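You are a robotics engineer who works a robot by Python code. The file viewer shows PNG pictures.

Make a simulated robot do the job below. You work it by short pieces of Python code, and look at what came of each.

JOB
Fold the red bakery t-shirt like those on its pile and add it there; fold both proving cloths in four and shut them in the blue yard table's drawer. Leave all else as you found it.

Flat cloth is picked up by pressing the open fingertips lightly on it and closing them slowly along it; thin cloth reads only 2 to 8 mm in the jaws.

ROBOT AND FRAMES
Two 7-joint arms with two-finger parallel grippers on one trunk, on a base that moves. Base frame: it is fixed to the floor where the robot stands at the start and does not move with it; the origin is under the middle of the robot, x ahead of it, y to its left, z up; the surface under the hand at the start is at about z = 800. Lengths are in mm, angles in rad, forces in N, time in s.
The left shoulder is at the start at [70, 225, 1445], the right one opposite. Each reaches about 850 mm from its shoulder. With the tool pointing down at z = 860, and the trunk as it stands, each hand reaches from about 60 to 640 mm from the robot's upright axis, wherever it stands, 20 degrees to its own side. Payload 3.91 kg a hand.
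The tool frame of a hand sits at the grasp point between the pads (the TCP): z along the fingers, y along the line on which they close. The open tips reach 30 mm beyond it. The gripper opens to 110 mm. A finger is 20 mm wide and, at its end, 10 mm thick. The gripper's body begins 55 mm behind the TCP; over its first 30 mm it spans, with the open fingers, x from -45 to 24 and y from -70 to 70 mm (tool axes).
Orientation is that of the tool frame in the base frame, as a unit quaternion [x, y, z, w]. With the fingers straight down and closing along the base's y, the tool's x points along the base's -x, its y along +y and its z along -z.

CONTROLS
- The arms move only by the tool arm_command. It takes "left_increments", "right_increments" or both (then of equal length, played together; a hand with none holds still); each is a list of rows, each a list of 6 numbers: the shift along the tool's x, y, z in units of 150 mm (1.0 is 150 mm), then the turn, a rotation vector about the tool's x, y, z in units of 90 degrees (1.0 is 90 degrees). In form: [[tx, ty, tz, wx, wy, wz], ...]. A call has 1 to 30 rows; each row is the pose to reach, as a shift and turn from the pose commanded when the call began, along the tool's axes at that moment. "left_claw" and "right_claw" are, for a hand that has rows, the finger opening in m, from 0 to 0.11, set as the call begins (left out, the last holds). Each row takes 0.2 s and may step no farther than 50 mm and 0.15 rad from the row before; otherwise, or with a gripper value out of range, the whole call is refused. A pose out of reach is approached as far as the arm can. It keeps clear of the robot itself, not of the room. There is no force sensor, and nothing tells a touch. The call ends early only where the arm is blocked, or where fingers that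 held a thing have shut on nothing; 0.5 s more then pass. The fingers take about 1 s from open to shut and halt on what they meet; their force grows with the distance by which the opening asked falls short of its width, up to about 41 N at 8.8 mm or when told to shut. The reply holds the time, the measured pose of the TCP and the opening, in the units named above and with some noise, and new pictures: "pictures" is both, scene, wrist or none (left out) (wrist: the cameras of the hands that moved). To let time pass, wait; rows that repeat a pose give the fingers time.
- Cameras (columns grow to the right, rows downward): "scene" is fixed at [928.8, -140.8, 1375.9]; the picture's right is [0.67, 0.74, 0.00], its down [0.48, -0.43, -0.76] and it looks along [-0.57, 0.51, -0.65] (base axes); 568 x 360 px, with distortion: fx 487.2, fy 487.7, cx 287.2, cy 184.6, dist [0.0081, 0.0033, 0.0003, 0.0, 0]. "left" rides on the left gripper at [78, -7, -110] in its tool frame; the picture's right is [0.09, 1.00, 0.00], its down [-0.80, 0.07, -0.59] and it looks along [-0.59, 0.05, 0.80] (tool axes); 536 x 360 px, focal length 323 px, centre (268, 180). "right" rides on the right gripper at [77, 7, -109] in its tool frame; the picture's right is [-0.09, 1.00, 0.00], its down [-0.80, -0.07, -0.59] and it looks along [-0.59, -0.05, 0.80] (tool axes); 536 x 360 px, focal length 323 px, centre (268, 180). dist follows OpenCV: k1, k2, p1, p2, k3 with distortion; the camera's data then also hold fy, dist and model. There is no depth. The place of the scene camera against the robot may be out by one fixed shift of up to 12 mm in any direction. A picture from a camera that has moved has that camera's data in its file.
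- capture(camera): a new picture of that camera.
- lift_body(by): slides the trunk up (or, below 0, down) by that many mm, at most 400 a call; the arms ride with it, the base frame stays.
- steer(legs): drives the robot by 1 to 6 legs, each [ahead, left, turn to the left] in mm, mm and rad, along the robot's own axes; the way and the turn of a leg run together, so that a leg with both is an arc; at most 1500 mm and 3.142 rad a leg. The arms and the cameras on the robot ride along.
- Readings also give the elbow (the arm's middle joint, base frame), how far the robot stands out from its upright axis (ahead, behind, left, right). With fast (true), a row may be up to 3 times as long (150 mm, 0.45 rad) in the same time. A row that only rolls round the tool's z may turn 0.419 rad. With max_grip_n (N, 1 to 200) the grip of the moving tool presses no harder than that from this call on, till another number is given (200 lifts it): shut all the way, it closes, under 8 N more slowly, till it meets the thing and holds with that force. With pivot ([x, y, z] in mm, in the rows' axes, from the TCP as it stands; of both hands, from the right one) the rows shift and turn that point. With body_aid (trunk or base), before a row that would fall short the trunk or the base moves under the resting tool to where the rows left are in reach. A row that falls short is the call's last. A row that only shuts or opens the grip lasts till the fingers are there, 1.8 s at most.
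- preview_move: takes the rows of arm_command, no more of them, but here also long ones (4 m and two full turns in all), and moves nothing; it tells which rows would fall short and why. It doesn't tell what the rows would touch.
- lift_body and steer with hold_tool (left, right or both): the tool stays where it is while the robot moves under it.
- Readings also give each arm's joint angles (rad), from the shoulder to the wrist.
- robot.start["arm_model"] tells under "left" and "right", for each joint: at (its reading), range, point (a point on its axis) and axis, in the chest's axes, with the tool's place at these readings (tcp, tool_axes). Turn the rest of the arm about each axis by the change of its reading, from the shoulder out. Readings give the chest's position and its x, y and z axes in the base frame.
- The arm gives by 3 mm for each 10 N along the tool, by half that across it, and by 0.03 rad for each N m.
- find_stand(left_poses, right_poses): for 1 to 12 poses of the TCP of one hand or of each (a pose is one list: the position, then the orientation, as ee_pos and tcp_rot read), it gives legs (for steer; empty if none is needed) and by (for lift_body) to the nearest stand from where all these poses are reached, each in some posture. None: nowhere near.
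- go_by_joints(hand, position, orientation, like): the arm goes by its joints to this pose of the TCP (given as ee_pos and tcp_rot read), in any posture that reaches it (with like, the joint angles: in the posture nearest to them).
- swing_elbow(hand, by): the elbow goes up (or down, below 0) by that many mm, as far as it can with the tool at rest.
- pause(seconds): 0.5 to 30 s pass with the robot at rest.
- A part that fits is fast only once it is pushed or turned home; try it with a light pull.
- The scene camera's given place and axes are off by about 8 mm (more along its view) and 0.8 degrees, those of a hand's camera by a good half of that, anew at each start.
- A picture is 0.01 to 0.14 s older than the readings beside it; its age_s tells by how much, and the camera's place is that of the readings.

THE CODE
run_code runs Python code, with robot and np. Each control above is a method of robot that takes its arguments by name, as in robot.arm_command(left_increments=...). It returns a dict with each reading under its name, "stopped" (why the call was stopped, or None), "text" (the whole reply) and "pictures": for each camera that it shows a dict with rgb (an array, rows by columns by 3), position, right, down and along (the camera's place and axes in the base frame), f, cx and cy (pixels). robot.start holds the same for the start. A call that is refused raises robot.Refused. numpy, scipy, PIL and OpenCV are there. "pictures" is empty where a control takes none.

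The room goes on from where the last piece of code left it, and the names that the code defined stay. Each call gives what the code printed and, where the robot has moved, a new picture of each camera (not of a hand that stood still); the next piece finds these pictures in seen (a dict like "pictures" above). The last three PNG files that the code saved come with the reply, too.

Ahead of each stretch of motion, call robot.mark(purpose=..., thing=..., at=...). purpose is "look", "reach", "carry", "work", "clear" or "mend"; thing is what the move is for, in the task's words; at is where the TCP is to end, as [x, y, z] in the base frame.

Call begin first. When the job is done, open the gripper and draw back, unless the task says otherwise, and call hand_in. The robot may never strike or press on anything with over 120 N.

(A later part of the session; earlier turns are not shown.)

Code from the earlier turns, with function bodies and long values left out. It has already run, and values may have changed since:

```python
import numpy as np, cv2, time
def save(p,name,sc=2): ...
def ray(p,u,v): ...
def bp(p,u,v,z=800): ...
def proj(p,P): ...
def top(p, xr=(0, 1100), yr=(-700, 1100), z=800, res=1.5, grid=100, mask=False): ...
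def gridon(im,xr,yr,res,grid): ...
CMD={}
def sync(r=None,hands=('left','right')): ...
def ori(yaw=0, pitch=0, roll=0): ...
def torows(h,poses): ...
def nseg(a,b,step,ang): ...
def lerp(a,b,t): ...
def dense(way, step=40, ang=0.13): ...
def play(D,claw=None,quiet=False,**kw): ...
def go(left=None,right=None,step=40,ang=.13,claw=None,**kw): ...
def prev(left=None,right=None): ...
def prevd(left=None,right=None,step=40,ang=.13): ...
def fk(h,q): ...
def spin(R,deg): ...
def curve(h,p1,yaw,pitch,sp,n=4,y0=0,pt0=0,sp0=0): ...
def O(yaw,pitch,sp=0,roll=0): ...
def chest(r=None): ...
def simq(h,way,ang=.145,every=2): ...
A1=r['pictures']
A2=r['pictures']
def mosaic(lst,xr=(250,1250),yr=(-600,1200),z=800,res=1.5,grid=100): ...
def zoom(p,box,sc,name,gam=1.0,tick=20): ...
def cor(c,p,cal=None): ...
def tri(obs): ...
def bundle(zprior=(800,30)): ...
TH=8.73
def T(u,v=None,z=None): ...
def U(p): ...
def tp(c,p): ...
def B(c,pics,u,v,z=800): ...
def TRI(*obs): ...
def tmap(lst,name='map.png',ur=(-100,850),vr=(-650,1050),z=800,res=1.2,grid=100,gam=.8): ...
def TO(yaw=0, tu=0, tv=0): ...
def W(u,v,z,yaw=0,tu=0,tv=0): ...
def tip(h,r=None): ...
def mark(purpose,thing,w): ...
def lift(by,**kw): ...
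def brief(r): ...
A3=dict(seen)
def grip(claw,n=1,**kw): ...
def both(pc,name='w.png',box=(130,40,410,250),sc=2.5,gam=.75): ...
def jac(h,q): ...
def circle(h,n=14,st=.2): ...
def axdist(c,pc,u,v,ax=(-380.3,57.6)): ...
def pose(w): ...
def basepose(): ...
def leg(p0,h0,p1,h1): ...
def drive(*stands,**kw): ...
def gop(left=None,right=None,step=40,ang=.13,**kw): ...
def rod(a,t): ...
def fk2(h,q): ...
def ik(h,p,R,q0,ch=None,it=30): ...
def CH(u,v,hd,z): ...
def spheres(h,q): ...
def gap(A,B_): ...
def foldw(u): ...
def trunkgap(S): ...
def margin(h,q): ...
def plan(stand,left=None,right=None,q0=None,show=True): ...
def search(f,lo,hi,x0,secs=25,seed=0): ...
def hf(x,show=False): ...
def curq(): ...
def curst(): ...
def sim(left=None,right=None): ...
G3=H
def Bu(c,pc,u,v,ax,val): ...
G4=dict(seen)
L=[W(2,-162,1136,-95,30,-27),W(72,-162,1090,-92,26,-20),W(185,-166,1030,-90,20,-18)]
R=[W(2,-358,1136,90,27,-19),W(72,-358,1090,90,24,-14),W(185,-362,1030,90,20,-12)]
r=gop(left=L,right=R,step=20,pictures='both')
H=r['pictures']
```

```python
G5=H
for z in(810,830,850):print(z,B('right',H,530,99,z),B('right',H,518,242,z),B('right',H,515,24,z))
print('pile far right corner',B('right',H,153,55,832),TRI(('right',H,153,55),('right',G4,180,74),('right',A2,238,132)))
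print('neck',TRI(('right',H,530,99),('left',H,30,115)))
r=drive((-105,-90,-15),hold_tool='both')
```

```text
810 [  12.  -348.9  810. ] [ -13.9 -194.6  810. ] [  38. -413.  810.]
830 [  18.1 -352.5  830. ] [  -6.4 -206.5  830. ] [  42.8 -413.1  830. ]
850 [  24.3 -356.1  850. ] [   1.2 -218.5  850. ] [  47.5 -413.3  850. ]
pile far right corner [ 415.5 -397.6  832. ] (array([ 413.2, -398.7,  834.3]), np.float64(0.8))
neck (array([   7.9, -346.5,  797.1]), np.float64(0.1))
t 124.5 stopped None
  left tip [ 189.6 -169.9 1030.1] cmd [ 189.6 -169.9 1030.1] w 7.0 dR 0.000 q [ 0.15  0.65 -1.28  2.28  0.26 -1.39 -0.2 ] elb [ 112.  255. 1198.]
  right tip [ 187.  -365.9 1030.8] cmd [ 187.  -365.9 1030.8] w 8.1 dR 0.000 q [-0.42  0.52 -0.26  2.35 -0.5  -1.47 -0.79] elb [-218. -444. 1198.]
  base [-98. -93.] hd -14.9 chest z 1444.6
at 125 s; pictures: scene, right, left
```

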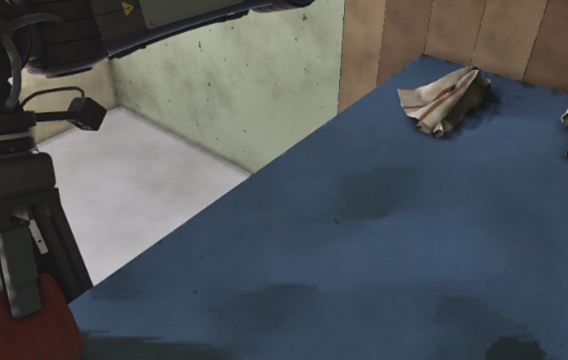

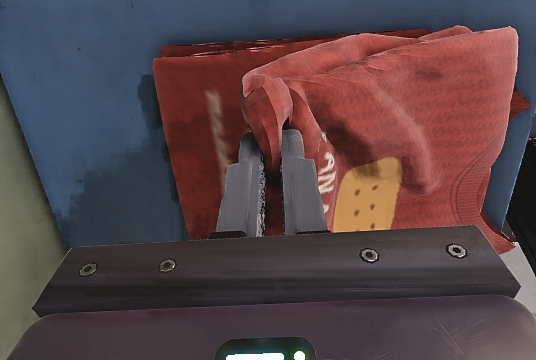

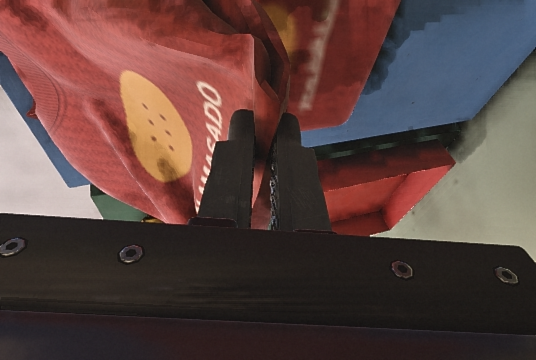

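```python
L=[W(294,-168,985,-90,15,-18),W(362,-168,903,-90,5,-18),W(385,-168,868,-90,-4,-18)];R=[W(286,-364,985,90,15,-12),W(353,-364,903,90,5,-12),W(376,-364,868,90,-4,-12)]
r=gop(left=L,right=R,step=18,pictures='both');H=r['pictures']
both(H,box=(0,0,536,250),sc=1.4,gam=.6)
tmap([('right',H),('left',H)],ur=(-20,480),vr=(-520,-20),res=.55,grid=50,z=845)
```

```text
17 rows: every row is in reach
t 129.4 stopped None
  left tip [ 384.7 -167.8  867.9] cmd [ 385. -168.  868.] w 7.0 dR 0.004 q [ 0.19 -0.16  0.04  1.19 -0.63 -1.31 -0.7 ] elb [  86.   41. 1158.]
  right tip [ 377.4 -362.8  868. ] cmd [ 376. -364.  868.] w 7.8 dR 0.002 q [ 0.48  0.05 -0.49  0.94 -0.44 -1.43 -1.  ] elb [  54. -374. 1187.]
  base [-98. -93.] hd -14.9 chest z 1445.0
at 129 s; pictures: scene, right, left, w.png, map.png
```

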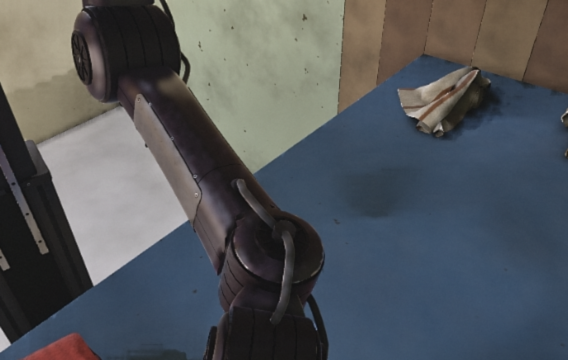

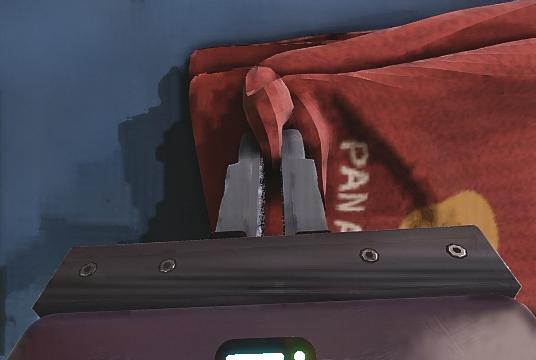

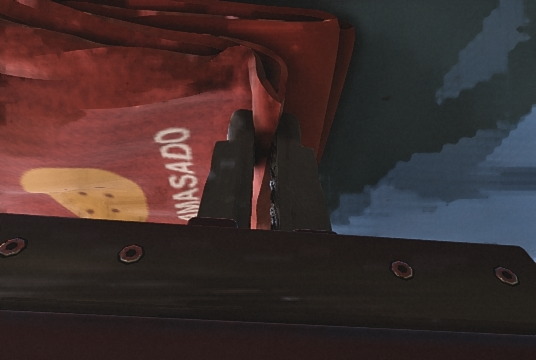

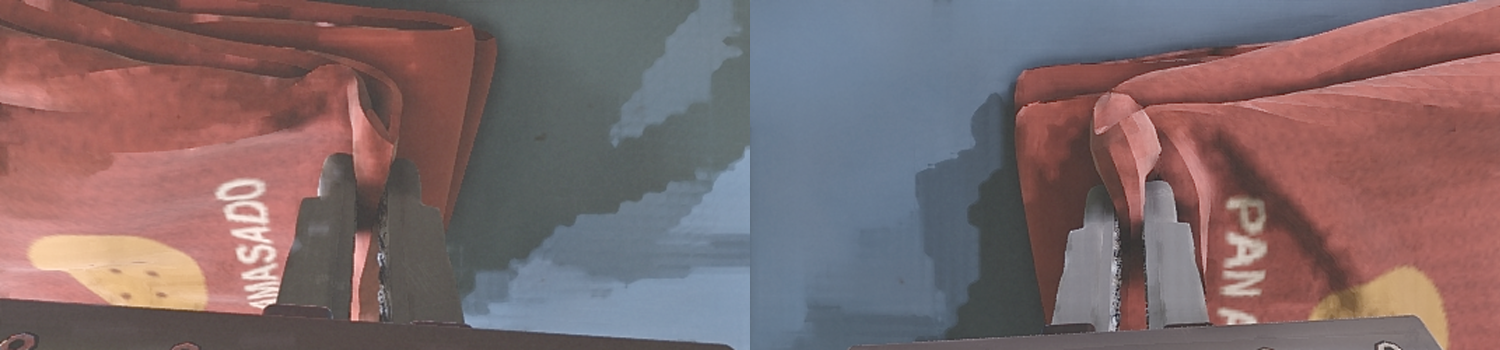

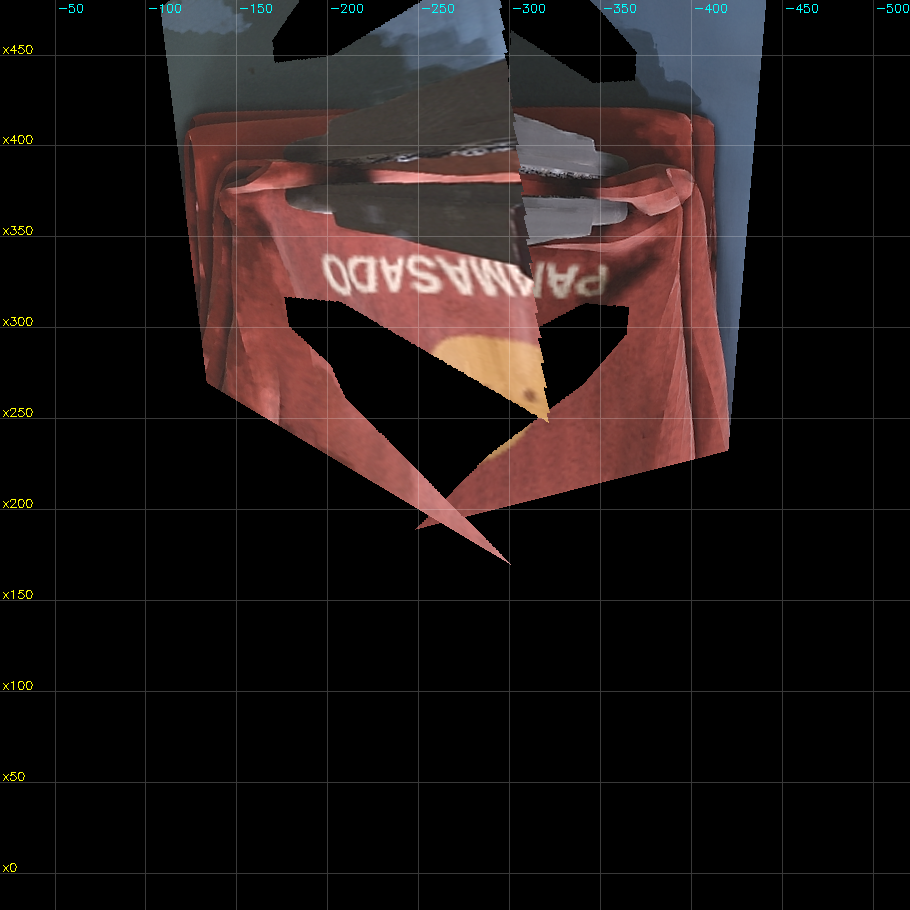

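```python
r=gop(left=[W(391,-167,859,-90,-8,-18)],right=[W(384,-363,859,90,-8,-12)],step=12,quiet=True)
mark('clear','red t-shirt',W(290,-130,1020,-90,15,-5))
r=grip({'left':.06,'right':.06},quiet=True)
L=[W(402,-167,905,-90,0,-16),W(300,-120,1020,-90,15,-5)];R=[W(395,-363,905,90,0,-10),W(290,-380,1020,90,10,-8)]
r=gop(left=L,right=R,step=[20,40],pictures='both');H=r['pictures']
both(H,box=(0,0,536,250),sc=1.4,gam=.6)
tmap([('left',H),('right',H)],ur=(-20,480),vr=(-520,-20),res=.55,grid=50,z=850)
```

```text
2 rows: every row is in reach
8 rows: every row is in reach
t 137.9 stopped None
  left tip [ 298.  -118.8 1020.4] cmd [ 300. -120. 1020.] w 59.7 dR 0.006 q [-0.17  0.12 -0.36  2.09 -0.66 -1.64 -0.26] elb [   2.  142. 1148.]
  right tip [ 289.6 -377.3 1019.8] cmd [ 290. -380. 1020.] w 60.5 dR 0.002 q [-0.04  0.   -0.07  1.94 -0.7  -1.74 -1.09] elb [ -85. -328. 1145.]
  base [-99. -93.] hd -14.9 chest z 1445.0
at 138 s; pictures: scene, right, left, w.png, map.png
```

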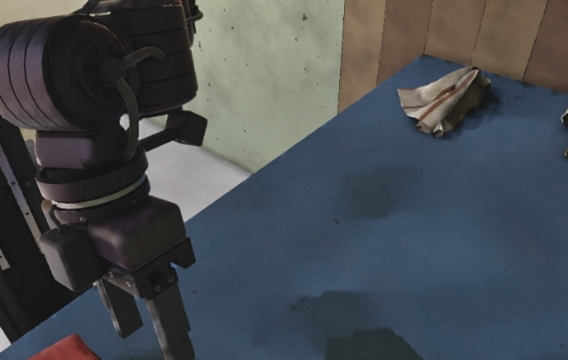

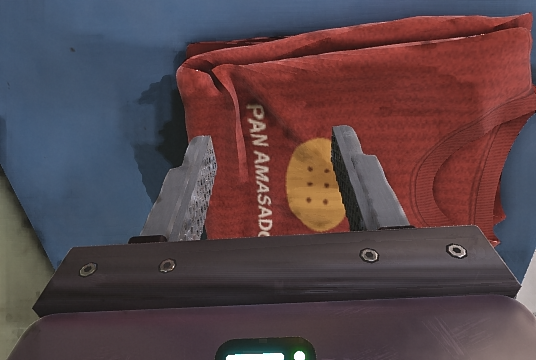

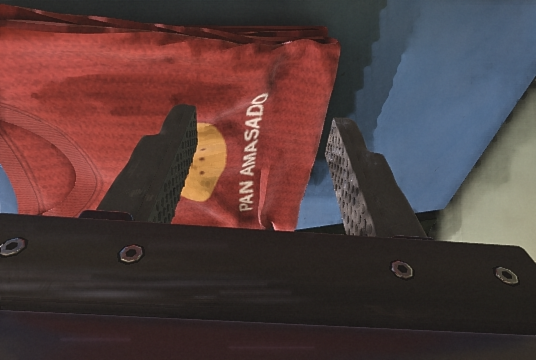

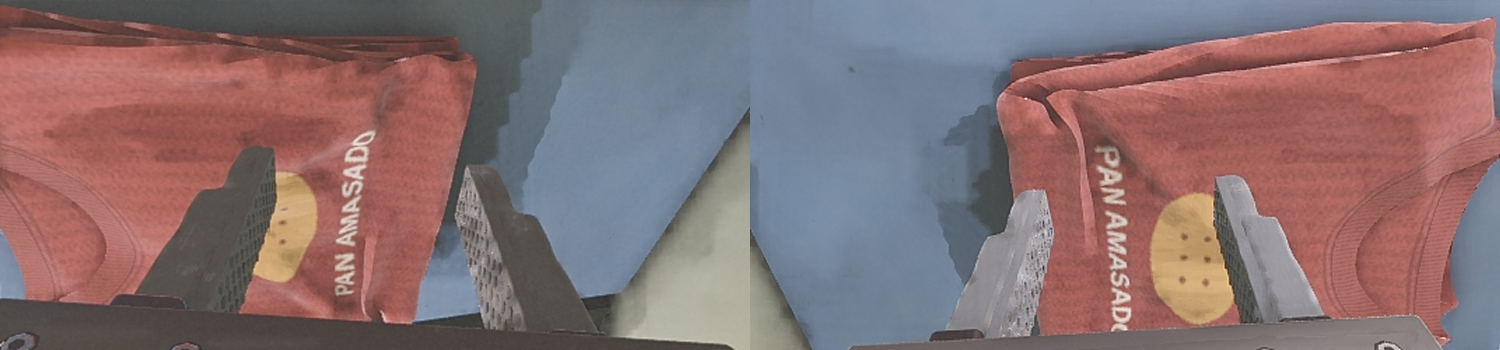

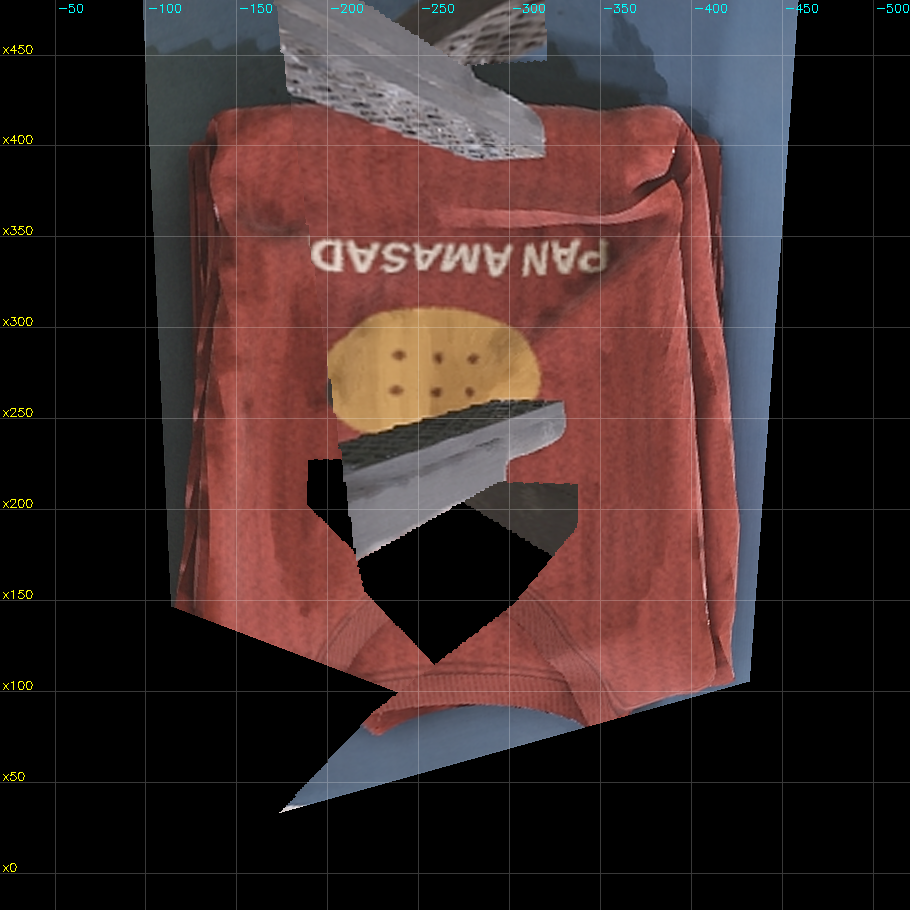

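```python
G6=H
zoom(G4['scene'],(385,55,505,145),10,'a.png',.7,10)
zoom(A3['left'],(330,0,536,110),6,'b.png',.8)
zoom(G3['right'],(150,0,300,200),5.5,'c.png',.55)
```

```text
at 138 s; pictures: a.png, b.png, c.png
```

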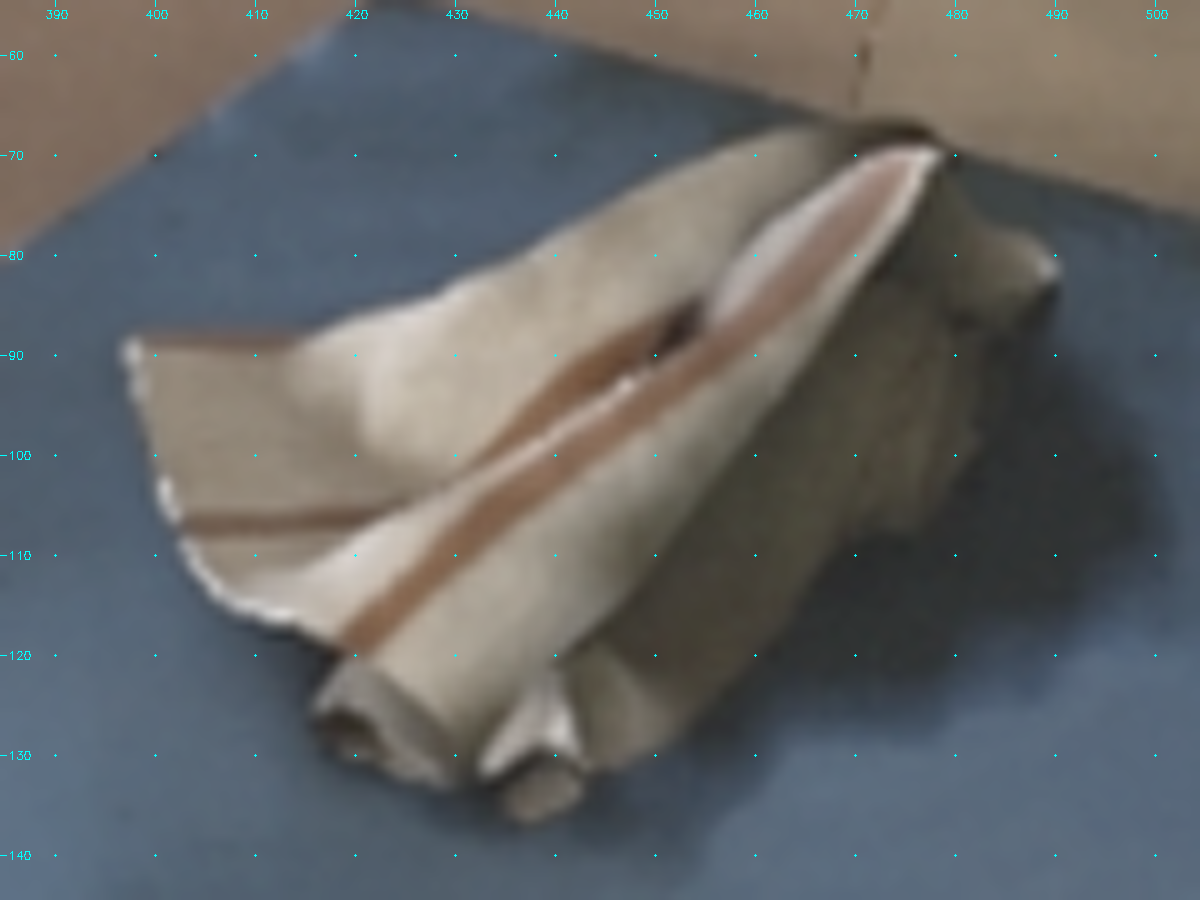

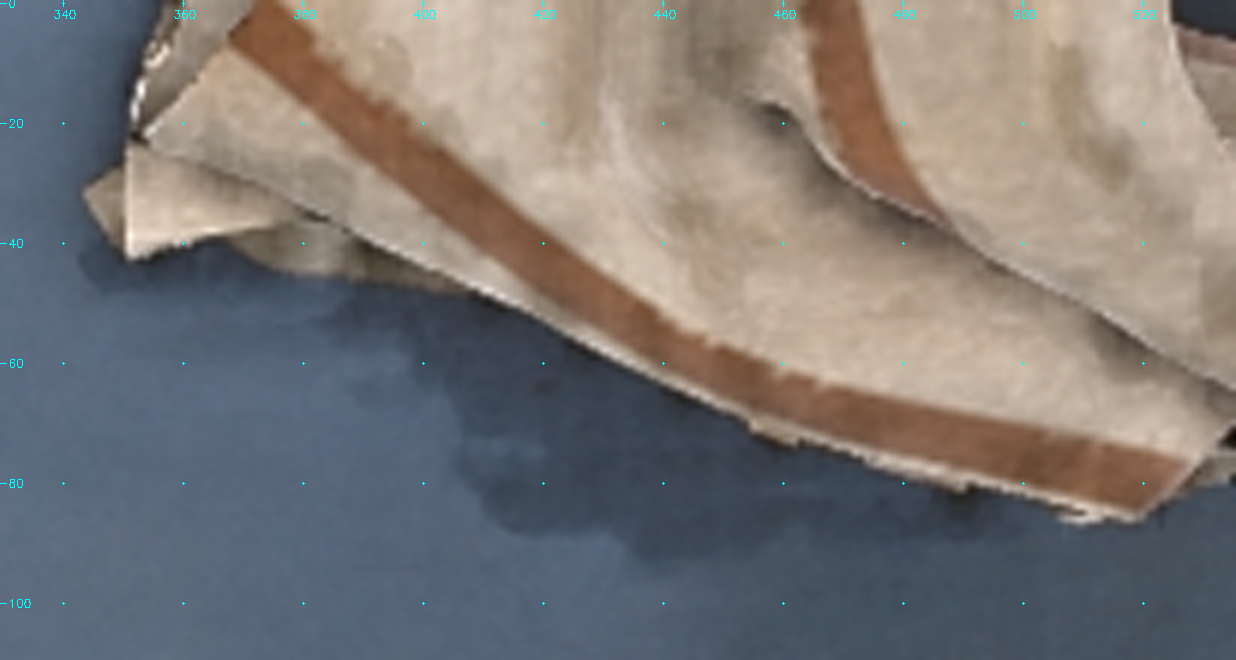

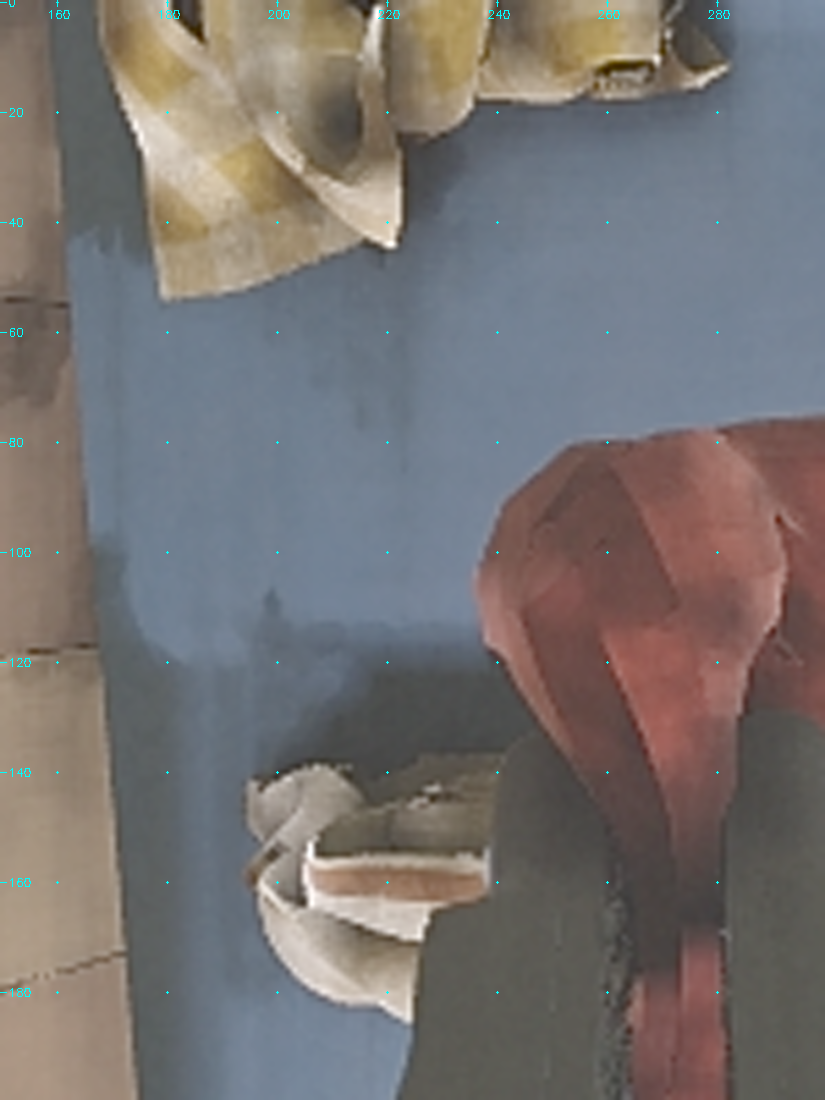

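```python
mark('reach','striped proving cloth',W(90,800,820,-45))
drive((-300,400,0))
L=[W(95,815,965,-50,3,0)]
sim(L)
r=gop(left=L,claw={'left':.11},pictures='both');H=r['pictures'];K1=H
zoom(H['left'],(60,0,480,245),3.2,'a.png',.75)
```

```text
t 141.6 stopped None
  left tip [  89.4  462.4 1020.5] cmd [  89.4  462.4 1020.5] w 59.7 dR 0.000 q [-0.17  0.12 -0.36  2.09 -0.66 -1.64 -0.26] elb [-263.  638. 1148.]
  right tip [ 147.1  210.1 1020.7] cmd [ 147.1  210.1 1020.7] w 60.5 dR 0.000 q [-0.04 -0.   -0.07  1.94 -0.7  -1.74 -1.09] elb [-227.  162. 1145.]
  base [-302.  385.] hd -0.5 chest z 1445.1
0 l [-0.2  0.1 -0.3  2.1 -0.7 -1.6 -0.3] e0.00 elb[-270  630 1150] gap 999 trunk 58 joint 10
1 l [ 0.1 -0.1  0.8  1.7 -0.6 -1.7 -1. ] e0.00 elb[-190  600 1150] gap 999 trunk 17 joint 11
9 rows: every row is in reach
t 145.1 stopped None
  left tip [ 96.7 814.  964.3] cmd [ 95. 815. 965.] w 109.9 dR 0.006 q [ 0.03 -0.06  0.69  1.75 -0.29 -1.7  -1.26] elb [-206.  605. 1145.]
  right tip [ 147.7  210.5 1020.7] cmd [ 147.1  210.1 1020.7] w 60.5 dR 0.002 q [-0.04 -0.   -0.07  1.94 -0.7  -1.74 -1.09] elb [-227.  162. 1144.]
  base [-302.  385.] hd -0.5 chest z 1444.7
at 145 s; pictures: scene, right, left, a.png
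```

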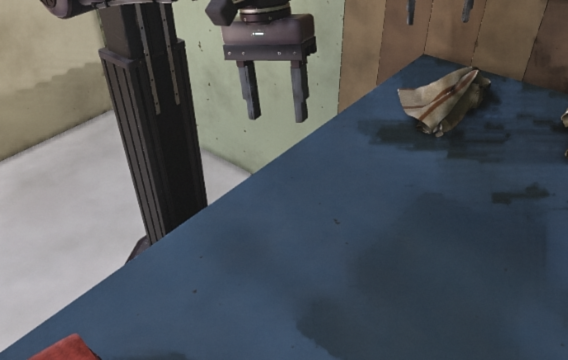

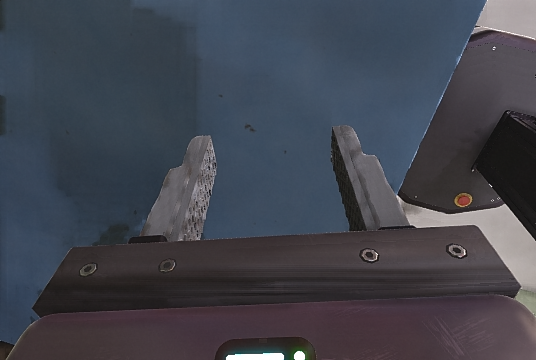

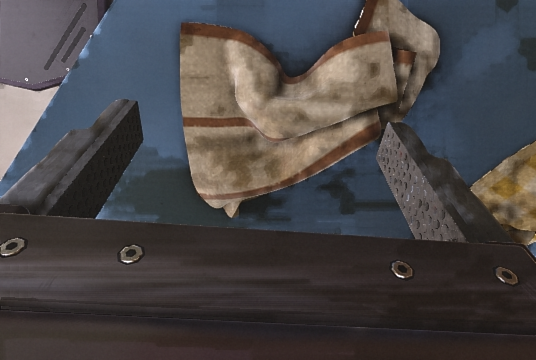

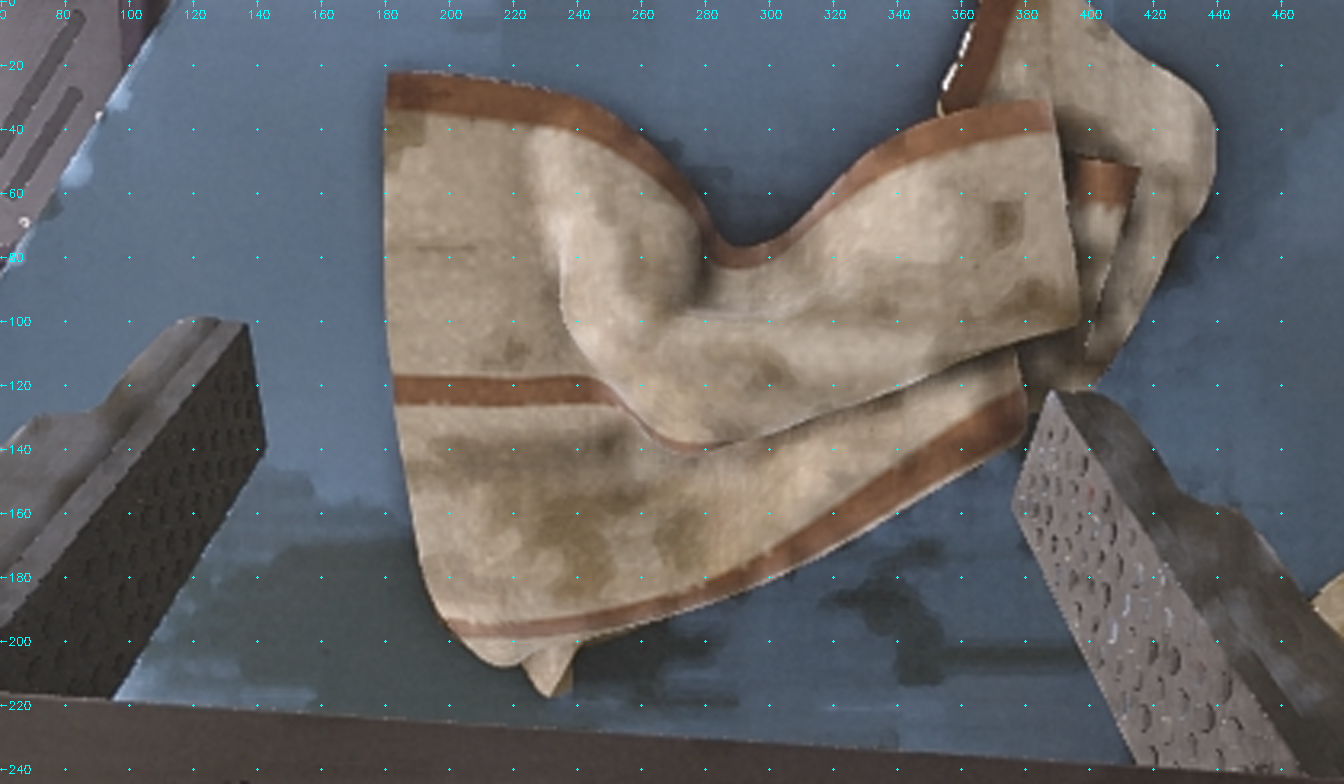

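```python
print('A',TRI(('left',K1,180.5,22.5),('scene',K1,397,88.5)),B('left',K1,180.5,22.5,801))
print('s2 start',TRI(('left',K1,183,122),('scene',K1,402.5,107)))
print('s3 start',TRI(('left',K1,199,195),('scene',K1,420,119.5),('left',A1,420,57)))
print('s3 end',TRI(('left',K1,379,129),('scene',K1,475.5,69.8),('right',G3,206,159),('left',A3,523,80)))
for nm,px in(('B',(387,31)),('C',(415.5,52)),('B2',(397,101)),('dip',(291,77))):
    for z in(805,820,835,850,865,880):
        X=B('left',K1,*px,z);print(nm,X,[np.round(proj(tp(c,pc[c]),X)[0]).tolist() for c,pc in(('scene',K1),('right',G3),('left',A2))])
zoom(A2['left'],(440,0,536,60),10,'b.png',.8,10)
```

```text
A (array([ 44. , 772.7, 795.7]), np.float64(0.3)) [ 44.2 774.5 801. ]
s2 start (array([100.5, 698.5, 799.1]), np.float64(0.6))
s3 start (array([166.6, 647.1, 818.1]), np.float64(1.5))
s3 end (array([199.3, 840.1, 869.5]), np.float64(5.1))
B [172.1 893.1 805. ] [[469.0, 83.0], [207.0, 163.0], [529.0, -12.0]]
B [165.3 891.7 820. ] [[467.0, 76.0], [203.0, 167.0], [537.0, -12.0]]
B [158.6 890.3 835. ] [[466.0, 70.0], [199.0, 172.0], [545.0, -11.0]]
B [151.8 888.8 850. ] [[465.0, 64.0], [195.0, 177.0], [554.0, -10.0]]
B [145.  887.4 865. ] [[463.0, 57.0], [191.0, 182.0], [564.0, -10.0]]
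B [138.2 886.  880. ] [[462.0, 51.0], [186.0, 188.0], [574.0, -9.0]]
C [205.7 901.7 805. ] [[484.0, 86.0], [204.0, 147.0], [515.0, 12.0]]
C [197.2 899.8 820. ] [[482.0, 79.0], [200.0, 152.0], [523.0, 13.0]]
C [188.7 898.  835. ] [[479.0, 73.0], [196.0, 157.0], [531.0, 13.0]]
C [180.1 896.1 850. ] [[477.0, 66.0], [192.0, 163.0], [540.0, 13.0]]
C [171.6 894.3 865. ] [[475.0, 59.0], [187.0, 169.0], [549.0, 13.0]]
C [163.1 892.4 880. ] [[473.0, 53.0], [183.0, 175.0], [559.0, 13.0]]
B2 [235.4 865.4 805. ] [[490.0, 95.0], [217.0, 134.0], [478.0, 28.0]]
B2 [225.3 865.4 820. ] [[487.0, 88.0], [212.0, 140.0], [486.0, 27.0]]
B2 [215.3 865.4 835. ] [[485.0, 81.0], [208.0, 146.0], [495.0, 27.0]]
B2 [205.2 865.4 850. ] [[482.0, 74.0], [203.0, 152.0], [504.0, 27.0]]
B2 [195.2 865.5 865. ] [[480.0, 67.0], [198.0, 159.0], [514.0, 26.0]]
B2 [185.2 865.5 880. ] [[477.0, 59.0], [193.0, 165.0], [525.0, 26.0]]
dip [143.2 808.7 805. ] [[442.0, 92.0], [241.0, 182.0], [487.0, -46.0]]
dip [137.9 811.6 820. ] [[442.0, 85.0], [235.0, 186.0], [497.0, -45.0]]
dip [132.6 814.6 835. ] [[442.0, 78.0], [230.0, 190.0], [507.0, -44.0]]
dip [127.3 817.5 850. ] [[442.0, 71.0], [224.0, 194.0], [517.0, -42.0]]
dip [122.  820.5 865. ] [[441.0, 64.0], [218.0, 199.0], [529.0, -40.0]]
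dip [116.8 823.4 880. ] [[441.0, 57.0], [212.0, 204.0], [541.0, -39.0]]
at 145 s; pictures: b.png
```

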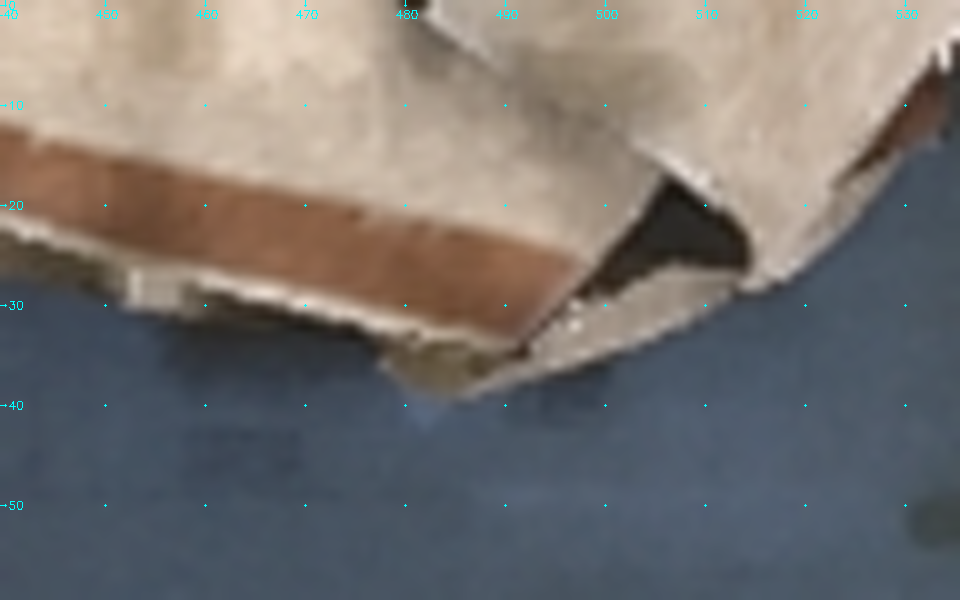

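```python
def pinch(tg,open_mm=30,z=798.5,pics='both'):
    # tg: {hand:(u,v,yaw,tu,tv)}
    way={h:[W(t[0],t[1],z+12,*t[2:]),W(t[0],t[1],z,*t[2:])] for h,t in tg.items()}
    gop(**way,step=[25,6],quiet=False)
    r=grip({h:0 for h in tg},max_grip_n=7.5,pictures=pics);return r
mark('reach','striped proving cloth, corner',W(70,771,799,-53))
r=gop(left=[W(69,771,835,-53)],claw={'left':.03},step=25,pictures='both');H=r['pictures']
tmap([('left',H)],ur=(0,200),vr=(650,850),res=.3,grid=20,z=801)
```

```text
6 rows: every row is in reach
t 147.2 stopped None
  left tip [ 70.7 769.9 835. ] cmd [ 69. 771. 835.] w 30.0 dR 0.006 q [-0.11 -0.02  0.5   1.48 -0.2  -1.37 -1.22] elb [-245.  615. 1145.]
  right tip [ 147.6  210.2 1020.7] cmd [ 147.1  210.1 1020.7] w 60.5 dR 0.002 q [-0.04 -0.   -0.07  1.94 -0.7  -1.74 -1.09] elb [-227.  162. 1144.]
  base [-302.  385.] hd -0.5 chest z 1444.8
at 147 s; pictures: scene, left, map.png
```

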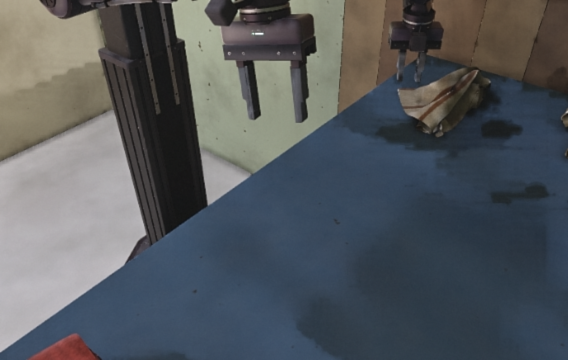

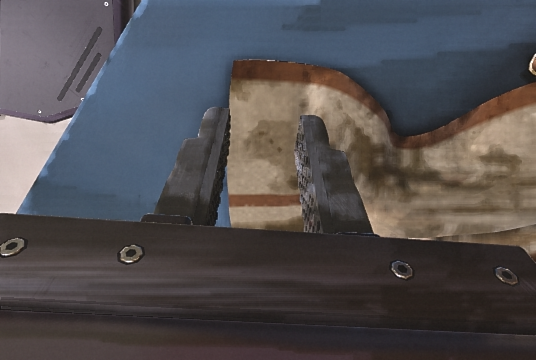

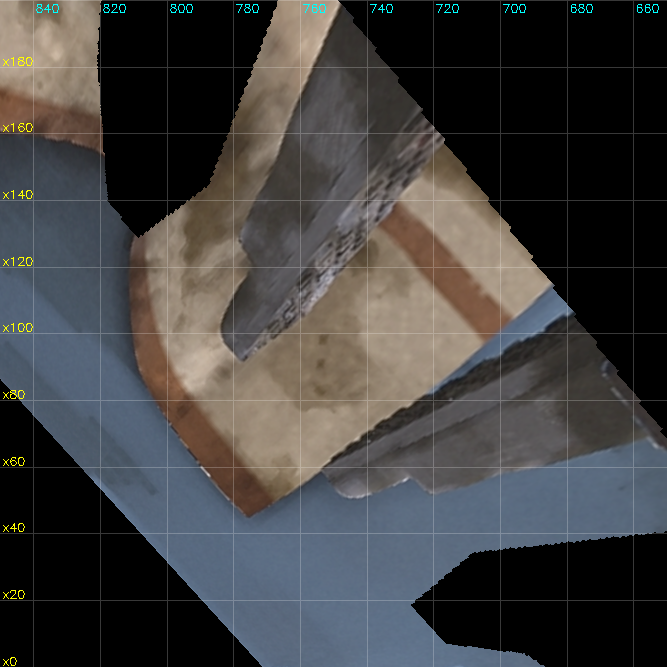

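```python
r=pinch({'left':(70,773.5,-53,0,0)});H=r['pictures'];zoom(H['left'],(130,30,410,240),3,'a.png',.75,0)
```

```text
3 rows: every row is in reach
t 148.2 stopped None
  left tip [ 72.3 773.1 801.4] cmd [ 70.  773.5 798.5] w 30.0 dR 0.003 q [-0.07  0.02  0.48  1.34 -0.18 -1.27 -1.22] elb [-235.  627. 1145.]
  right tip [ 146.7  209.7 1020.6] cmd [ 147.1  210.1 1020.7] w 60.5 dR 0.000 q [-0.04 -0.   -0.07  1.94 -0.7  -1.74 -1.09] elb [-227.  162. 1145.]
  base [-302.  385.] hd -0.5 chest z 1445.0
t 152.0 stopped None
  left tip [ 72.1 773.1 801.4] cmd [ 70.  773.5 798.5] w 10.5 dR 0.003 q [-0.08  0.02  0.48  1.34 -0.19 -1.27 -1.22] elb [-235.  627. 1145.]
  right tip [ 147.2  209.5 1020.6] cmd [ 147.1  210.1 1020.7] w 60.5 dR 0.000 q [-0.04 -0.   -0.07  1.94 -0.7  -1.74 -1.09] elb [-227.  162. 1144.]
  base [-302.  385.] hd -0.5 chest z 1444.9
at 152 s; pictures: scene, left, a.png
```

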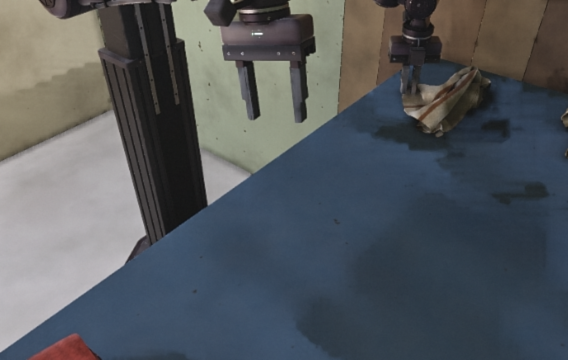

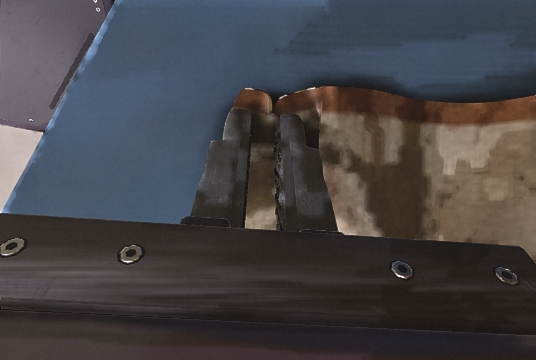

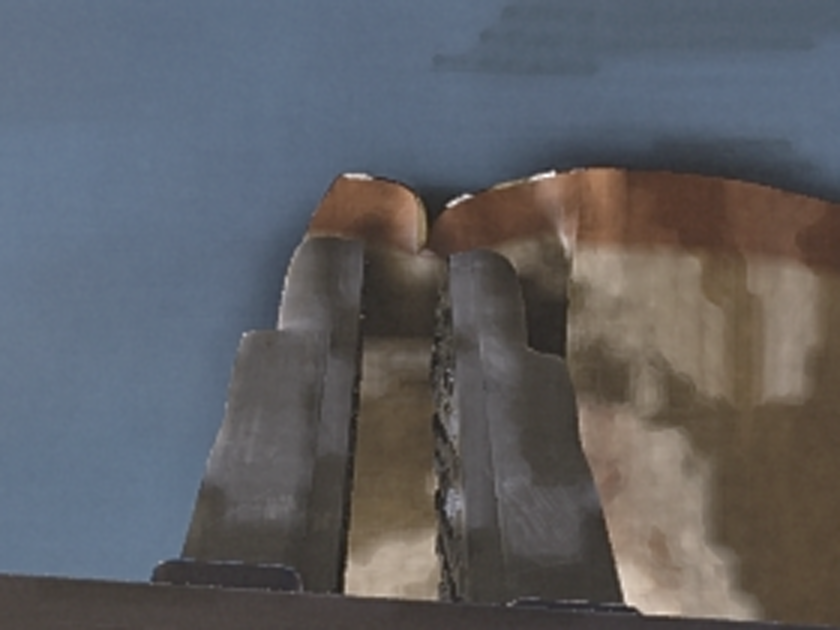

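```python
r=grip({'left':0},max_grip_n=200)
mark('work','striped proving cloth, lift it open',W(230,520,1200,-90,30))
L=[W(76,768,840,-53),W(130,690,1000,-70,10,3),W(230,520,1200,-90,32,0)]
sim(L)
r=gop(left=L,step=[15,35,35],pictures='both');H=r['pictures'];zoom(H['scene'],(300,0,568,240),4,'a.png',.7)
```

```text
t 152.4 stopped None
  left tip [ 72.2 773.3 801.4] cmd [ 70.  773.5 798.5] w 7.3 dR 0.003 q [-0.07  0.02  0.48  1.34 -0.19 -1.27 -1.22] elb [-235.  627. 1145.]
  right tip [ 147.2  209.6 1020.6] cmd [ 147.1  210.1 1020.7] w 60.5 dR 0.000 q [-0.04 -0.   -0.07  1.94 -0.7  -1.74 -1.09] elb [-227.  162. 1144.]
  base [-302.  385.] hd -0.5 chest z 1444.9
0 l [-0.1  0.   0.5  1.3 -0.2 -1.3 -1.2] e0.00 elb[-230  630 1150] gap 999 trunk 57 joint 65
1 l [-0.1  0.   0.5  1.5 -0.2 -1.4 -1.2] e0.00 elb[-240  620 1150] gap 999 trunk 54 joint 60
2 l [-0.1 -0.1  0.3  2.  -0.3 -1.6 -1.2] e0.00 elb[-250  600 1150] gap 999 trunk 44 joint 51
3 l [ 0.2 -0.  -0.2  2.1 -0.3 -1.8 -1.1] e0.00 elb[-150  600 1160] gap 999 trunk 46 joint 43
17 rows: every row is in reach
t 156.9 stopped None
  left tip [ 231.9  518.3 1199.1] cmd [ 230.  520. 1200.] w 2.4 dR 0.004 q [ 0.22  0.   -0.2   2.12 -0.31 -1.8  -1.07] elb [-147.  606. 1156.]
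  right tip [ 147.7  209.5 1020.4] cmd [ 147.1  210.1 1020.7] w 60.5 dR 0.000 q [-0.04 -0.   -0.07  1.94 -0.7  -1.74 -1.09] elb [-228.  162. 1145.]
  base [-302.  385.] hd -0.5 chest z 1445.0
at 157 s; pictures: scene, left, a.png
```

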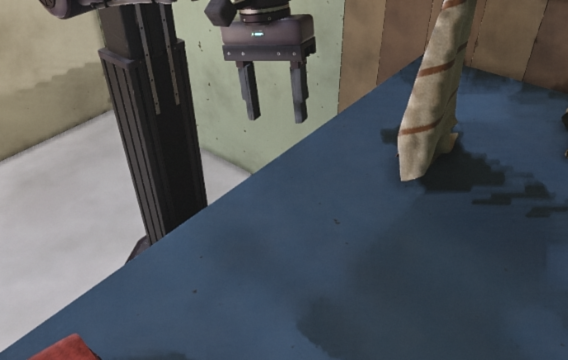

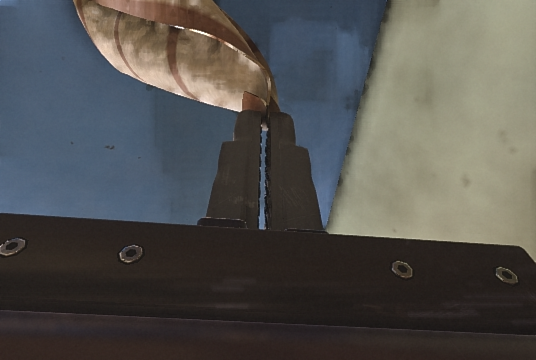

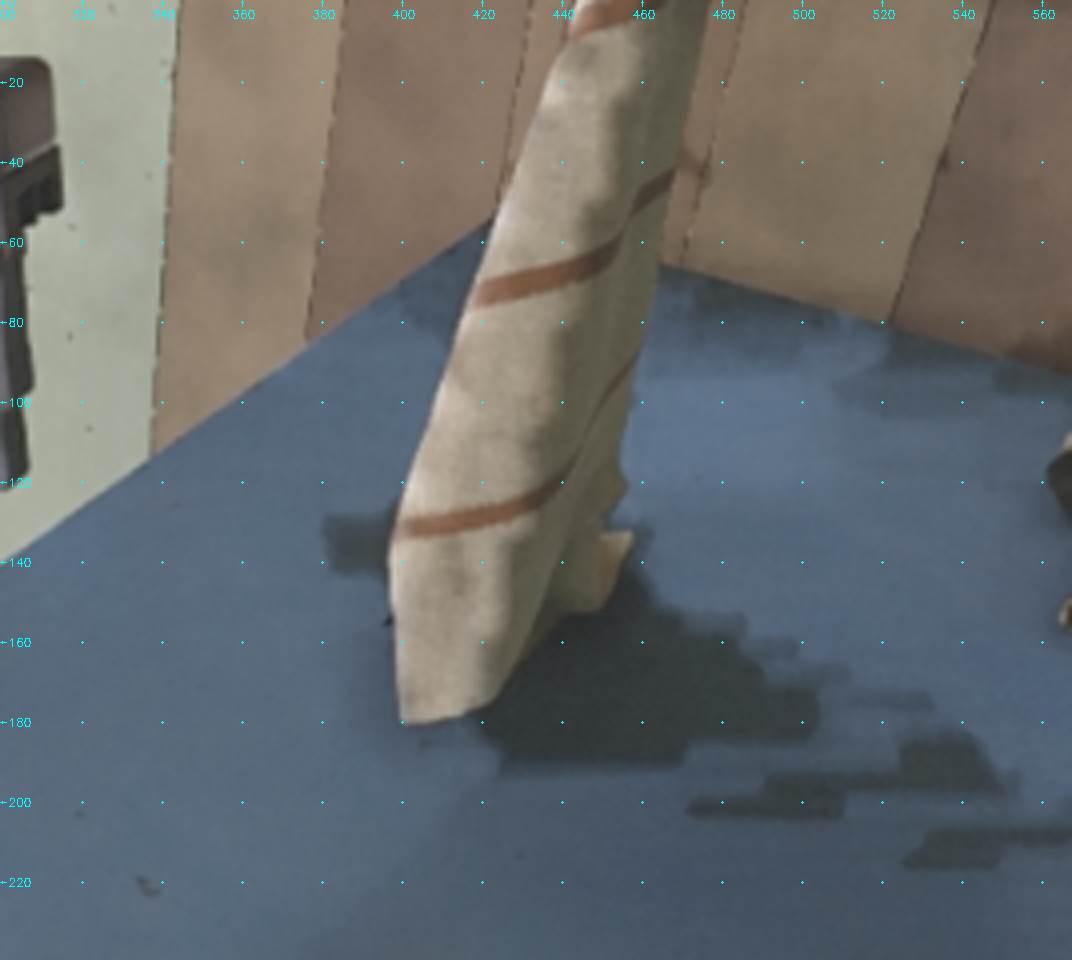

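```python
K2=H
zoom(H['left'],(50,0,320,140),5,'a.png',.75)
for a,b in(((442,7),(186,96)),((418,73),(133,75)),((399,131),(78,5))):print(TRI(('scene',H,*a),('left',H,*b)))
for z in(800,820,840,860):print(B('scene',H,399.5,180,z),B('scene',H,423,175,z))
print(B('scene',H,457,132,801),B('scene',H,449,152,801))
```

```text
(array([ 226. ,  500.7, 1109.4]), np.float64(0.3))
(array([ 215. ,  481.1, 1005.1]), np.float64(0.6))
(array([191.4, 511.2, 866.5]), np.float64(3.8))
[227.3 459.5 800. ] [254.  500.8 800. ]
[237.3 436.  820. ] [263.1 475.8 820. ]
[247.4 412.4 840. ] [272.3 450.8 840. ]
[257.5 388.8 860. ] [281.5 425.7 860. ]
[241.  677.2 801. ] [259.7 599.4 801. ]
at 157 s; pictures: a.png
```

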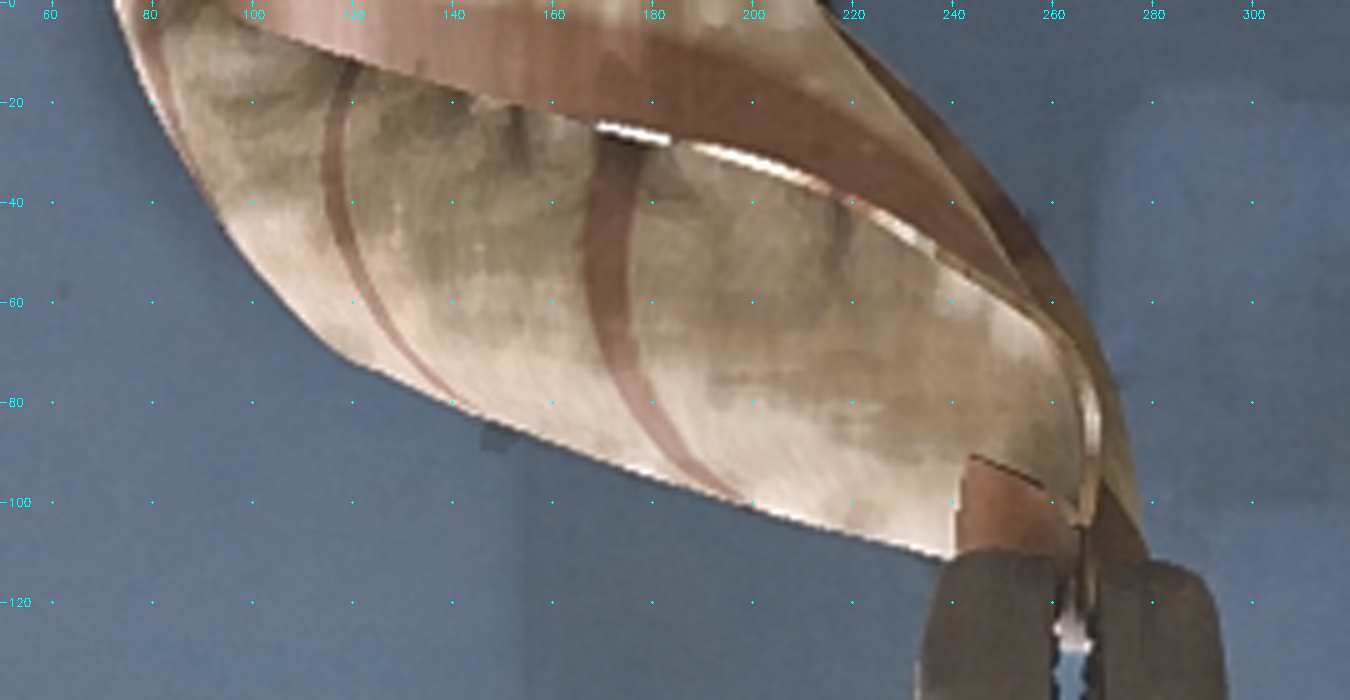

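```python
def WP(u,v,z,yaw,pitch,sp=0):
    R_=O(yaw+TH,pitch,sp);return (T(u,v,z)-R_.apply([0,0,30]),R_)
L=[W(290,570,1330,-90,52,0)];R=[WP(205,385,965,52,65)]
sim(L,R)
mark('reach','striped proving cloth, second corner',WP(285,510,940,55,75))
r=gop(left=L,right=R,step=30,claw={'right':.08},pictures='both');H=r['pictures'];zoom(H['scene'],(300,0,568,240),4,'a.png',.7)
```

```text
0 l [ 0.2 -0.  -0.2  2.1 -0.3 -1.8 -1.1] e0.00 elb[-150  600 1160] | r [-0.   0.  -0.1  1.9 -0.7 -1.7 -1.1] e0.00 elb[-220  160 1140] gap 207 trunk 48 joint 43
1 l [ 0.4 -0.  -0.   2.1 -0.3 -1.7 -1.2] e0.00 elb[ -90  600 1180] | r [-0.  -0.4  0.4  1.4 -1.  -0.6 -0.5] e0.00 elb[-230  260 1160] gap 233 trunk -15 joint 1
12 rows: right hand would fall short: row 4, 5, 6, 7, 8, 9, 10, 11, 12 (row 4: the arm would meet the robot's body; short by 15.0 mm and 0.122 rad; another posture of the arm reaches the last pose; with body_aid the robot looks for a place from which the rows are in reach)
Traceback (most recent call last):
  File "code71", line 7, in <module>
    r=gop(left=L,right=R,step=30,claw={'right':.08},pictures='both');H=r['pictures'];zoom(H['scene'],(300,0,568,240),4,'a.png',.7)
  File "code34", line 20, in gop
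    if 'every row' not in pv['text']: raise Exception('not in reach')
                                      ^^^^^^^^^^^^^^^^^^^^^^^^^^^^^^^
Exception: not in reach
at 157 s; pictures: scene
```

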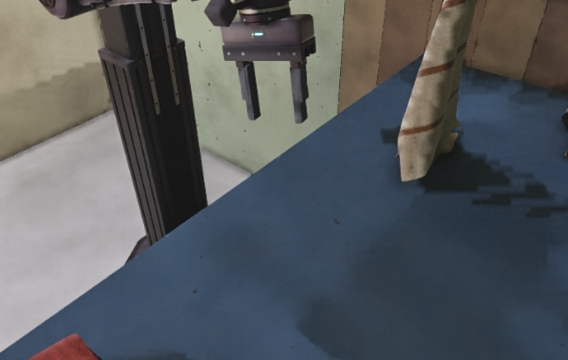

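```python
L=[WP(290,400,1330,-20,52,90)]
print((WP(230,520,1200,0,32,90)[1].inv()*CMD['left'][1]).magnitude())
for R in([WP(170,255,965,35,65)],[WP(160,275,965,25,65)]):
    sim(L,R);prevd(L,R,30)
```

```text
6.359601310784502e-17
0 l [ 0.2 -0.  -0.2  2.1 -0.3 -1.8 -1.1] e0.00 elb[-150  600 1160] | r [-0.   0.  -0.1  1.9 -0.7 -1.7 -1.1] e0.00 elb[-220  160 1140] gap 207 trunk 48 joint 43
1 l [ 0.5 -0.2 -0.3  2.  -0.4 -1.6 -1.2] e0.00 elb[ -90  540 1190] | r [-0.2 -0.4  0.6  1.6 -1.1 -0.5 -0.4] e0.00 elb[-280  260 1170] gap 227 trunk -14 joint 1
13 rows: right hand would fall short: row 3, 4, 5, 6, 7, 8, 9, 10, 11, 12, 13 (row 3: the arm would meet the robot's body; short by 3.0 mm and 0.07 rad; another posture of the arm reaches the last pose; with body_aid the robot looks for a place from which the rows are in reach)
0 l [ 0.2 -0.  -0.2  2.1 -0.3 -1.8 -1.1] e0.00 elb[-150  600 1160] | r [-0.   0.  -0.1  1.9 -0.7 -1.7 -1.1] e0.00 elb[-220  160 1140] gap 207 trunk 48 joint 43
1 l [ 0.5 -0.2 -0.3  2.  -0.4 -1.6 -1.2] e0.00 elb[ -90  540 1190] | r [-0.4 -0.3  0.3  1.8 -0.7 -0.3 -0.4] e0.00 elb[-340  260 1180] gap 224 trunk -8 joint 7
14 rows: every row is in reach
at 159 s; pictures: scene
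```

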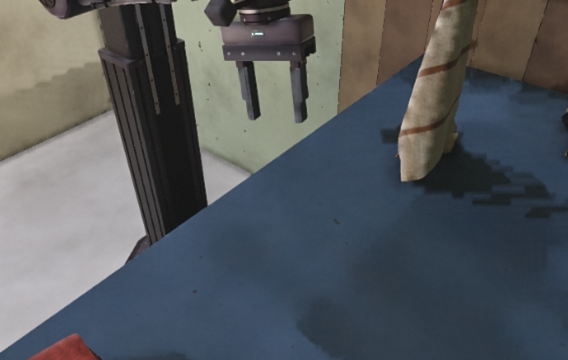

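```python
mark('reach','striped proving cloth, second corner',WP(290,340,940,30,70))
r=gop(left=L,right=[WP(160,275,965,25,65)],step=30,claw={'right':.08},pictures='both');H=r['pictures'];zoom(H['scene'],(250,0,568,260),4,'a.png',.7)
```

```text
14 rows: every row is in reach
t 163.8 stopped None
  left tip [ 291.5  398.8 1328.7] cmd [ 290.  400. 1330.] w 2.4 dR 0.005 q [ 0.46 -0.19 -0.27  2.01 -0.39 -1.6  -1.23] elb [ -83.  548. 1191.]
  right tip [161.6 273.9 964. ] cmd [160. 275. 965.] w 80.5 dR 0.004 q [-0.48 -0.16  0.12  1.78 -0.53 -0.23 -0.24] elb [-355.  206. 1173.]
  base [-302.  385.] hd -0.5 chest z 1445.2
at 164 s; pictures: scene, right, left, a.png
```

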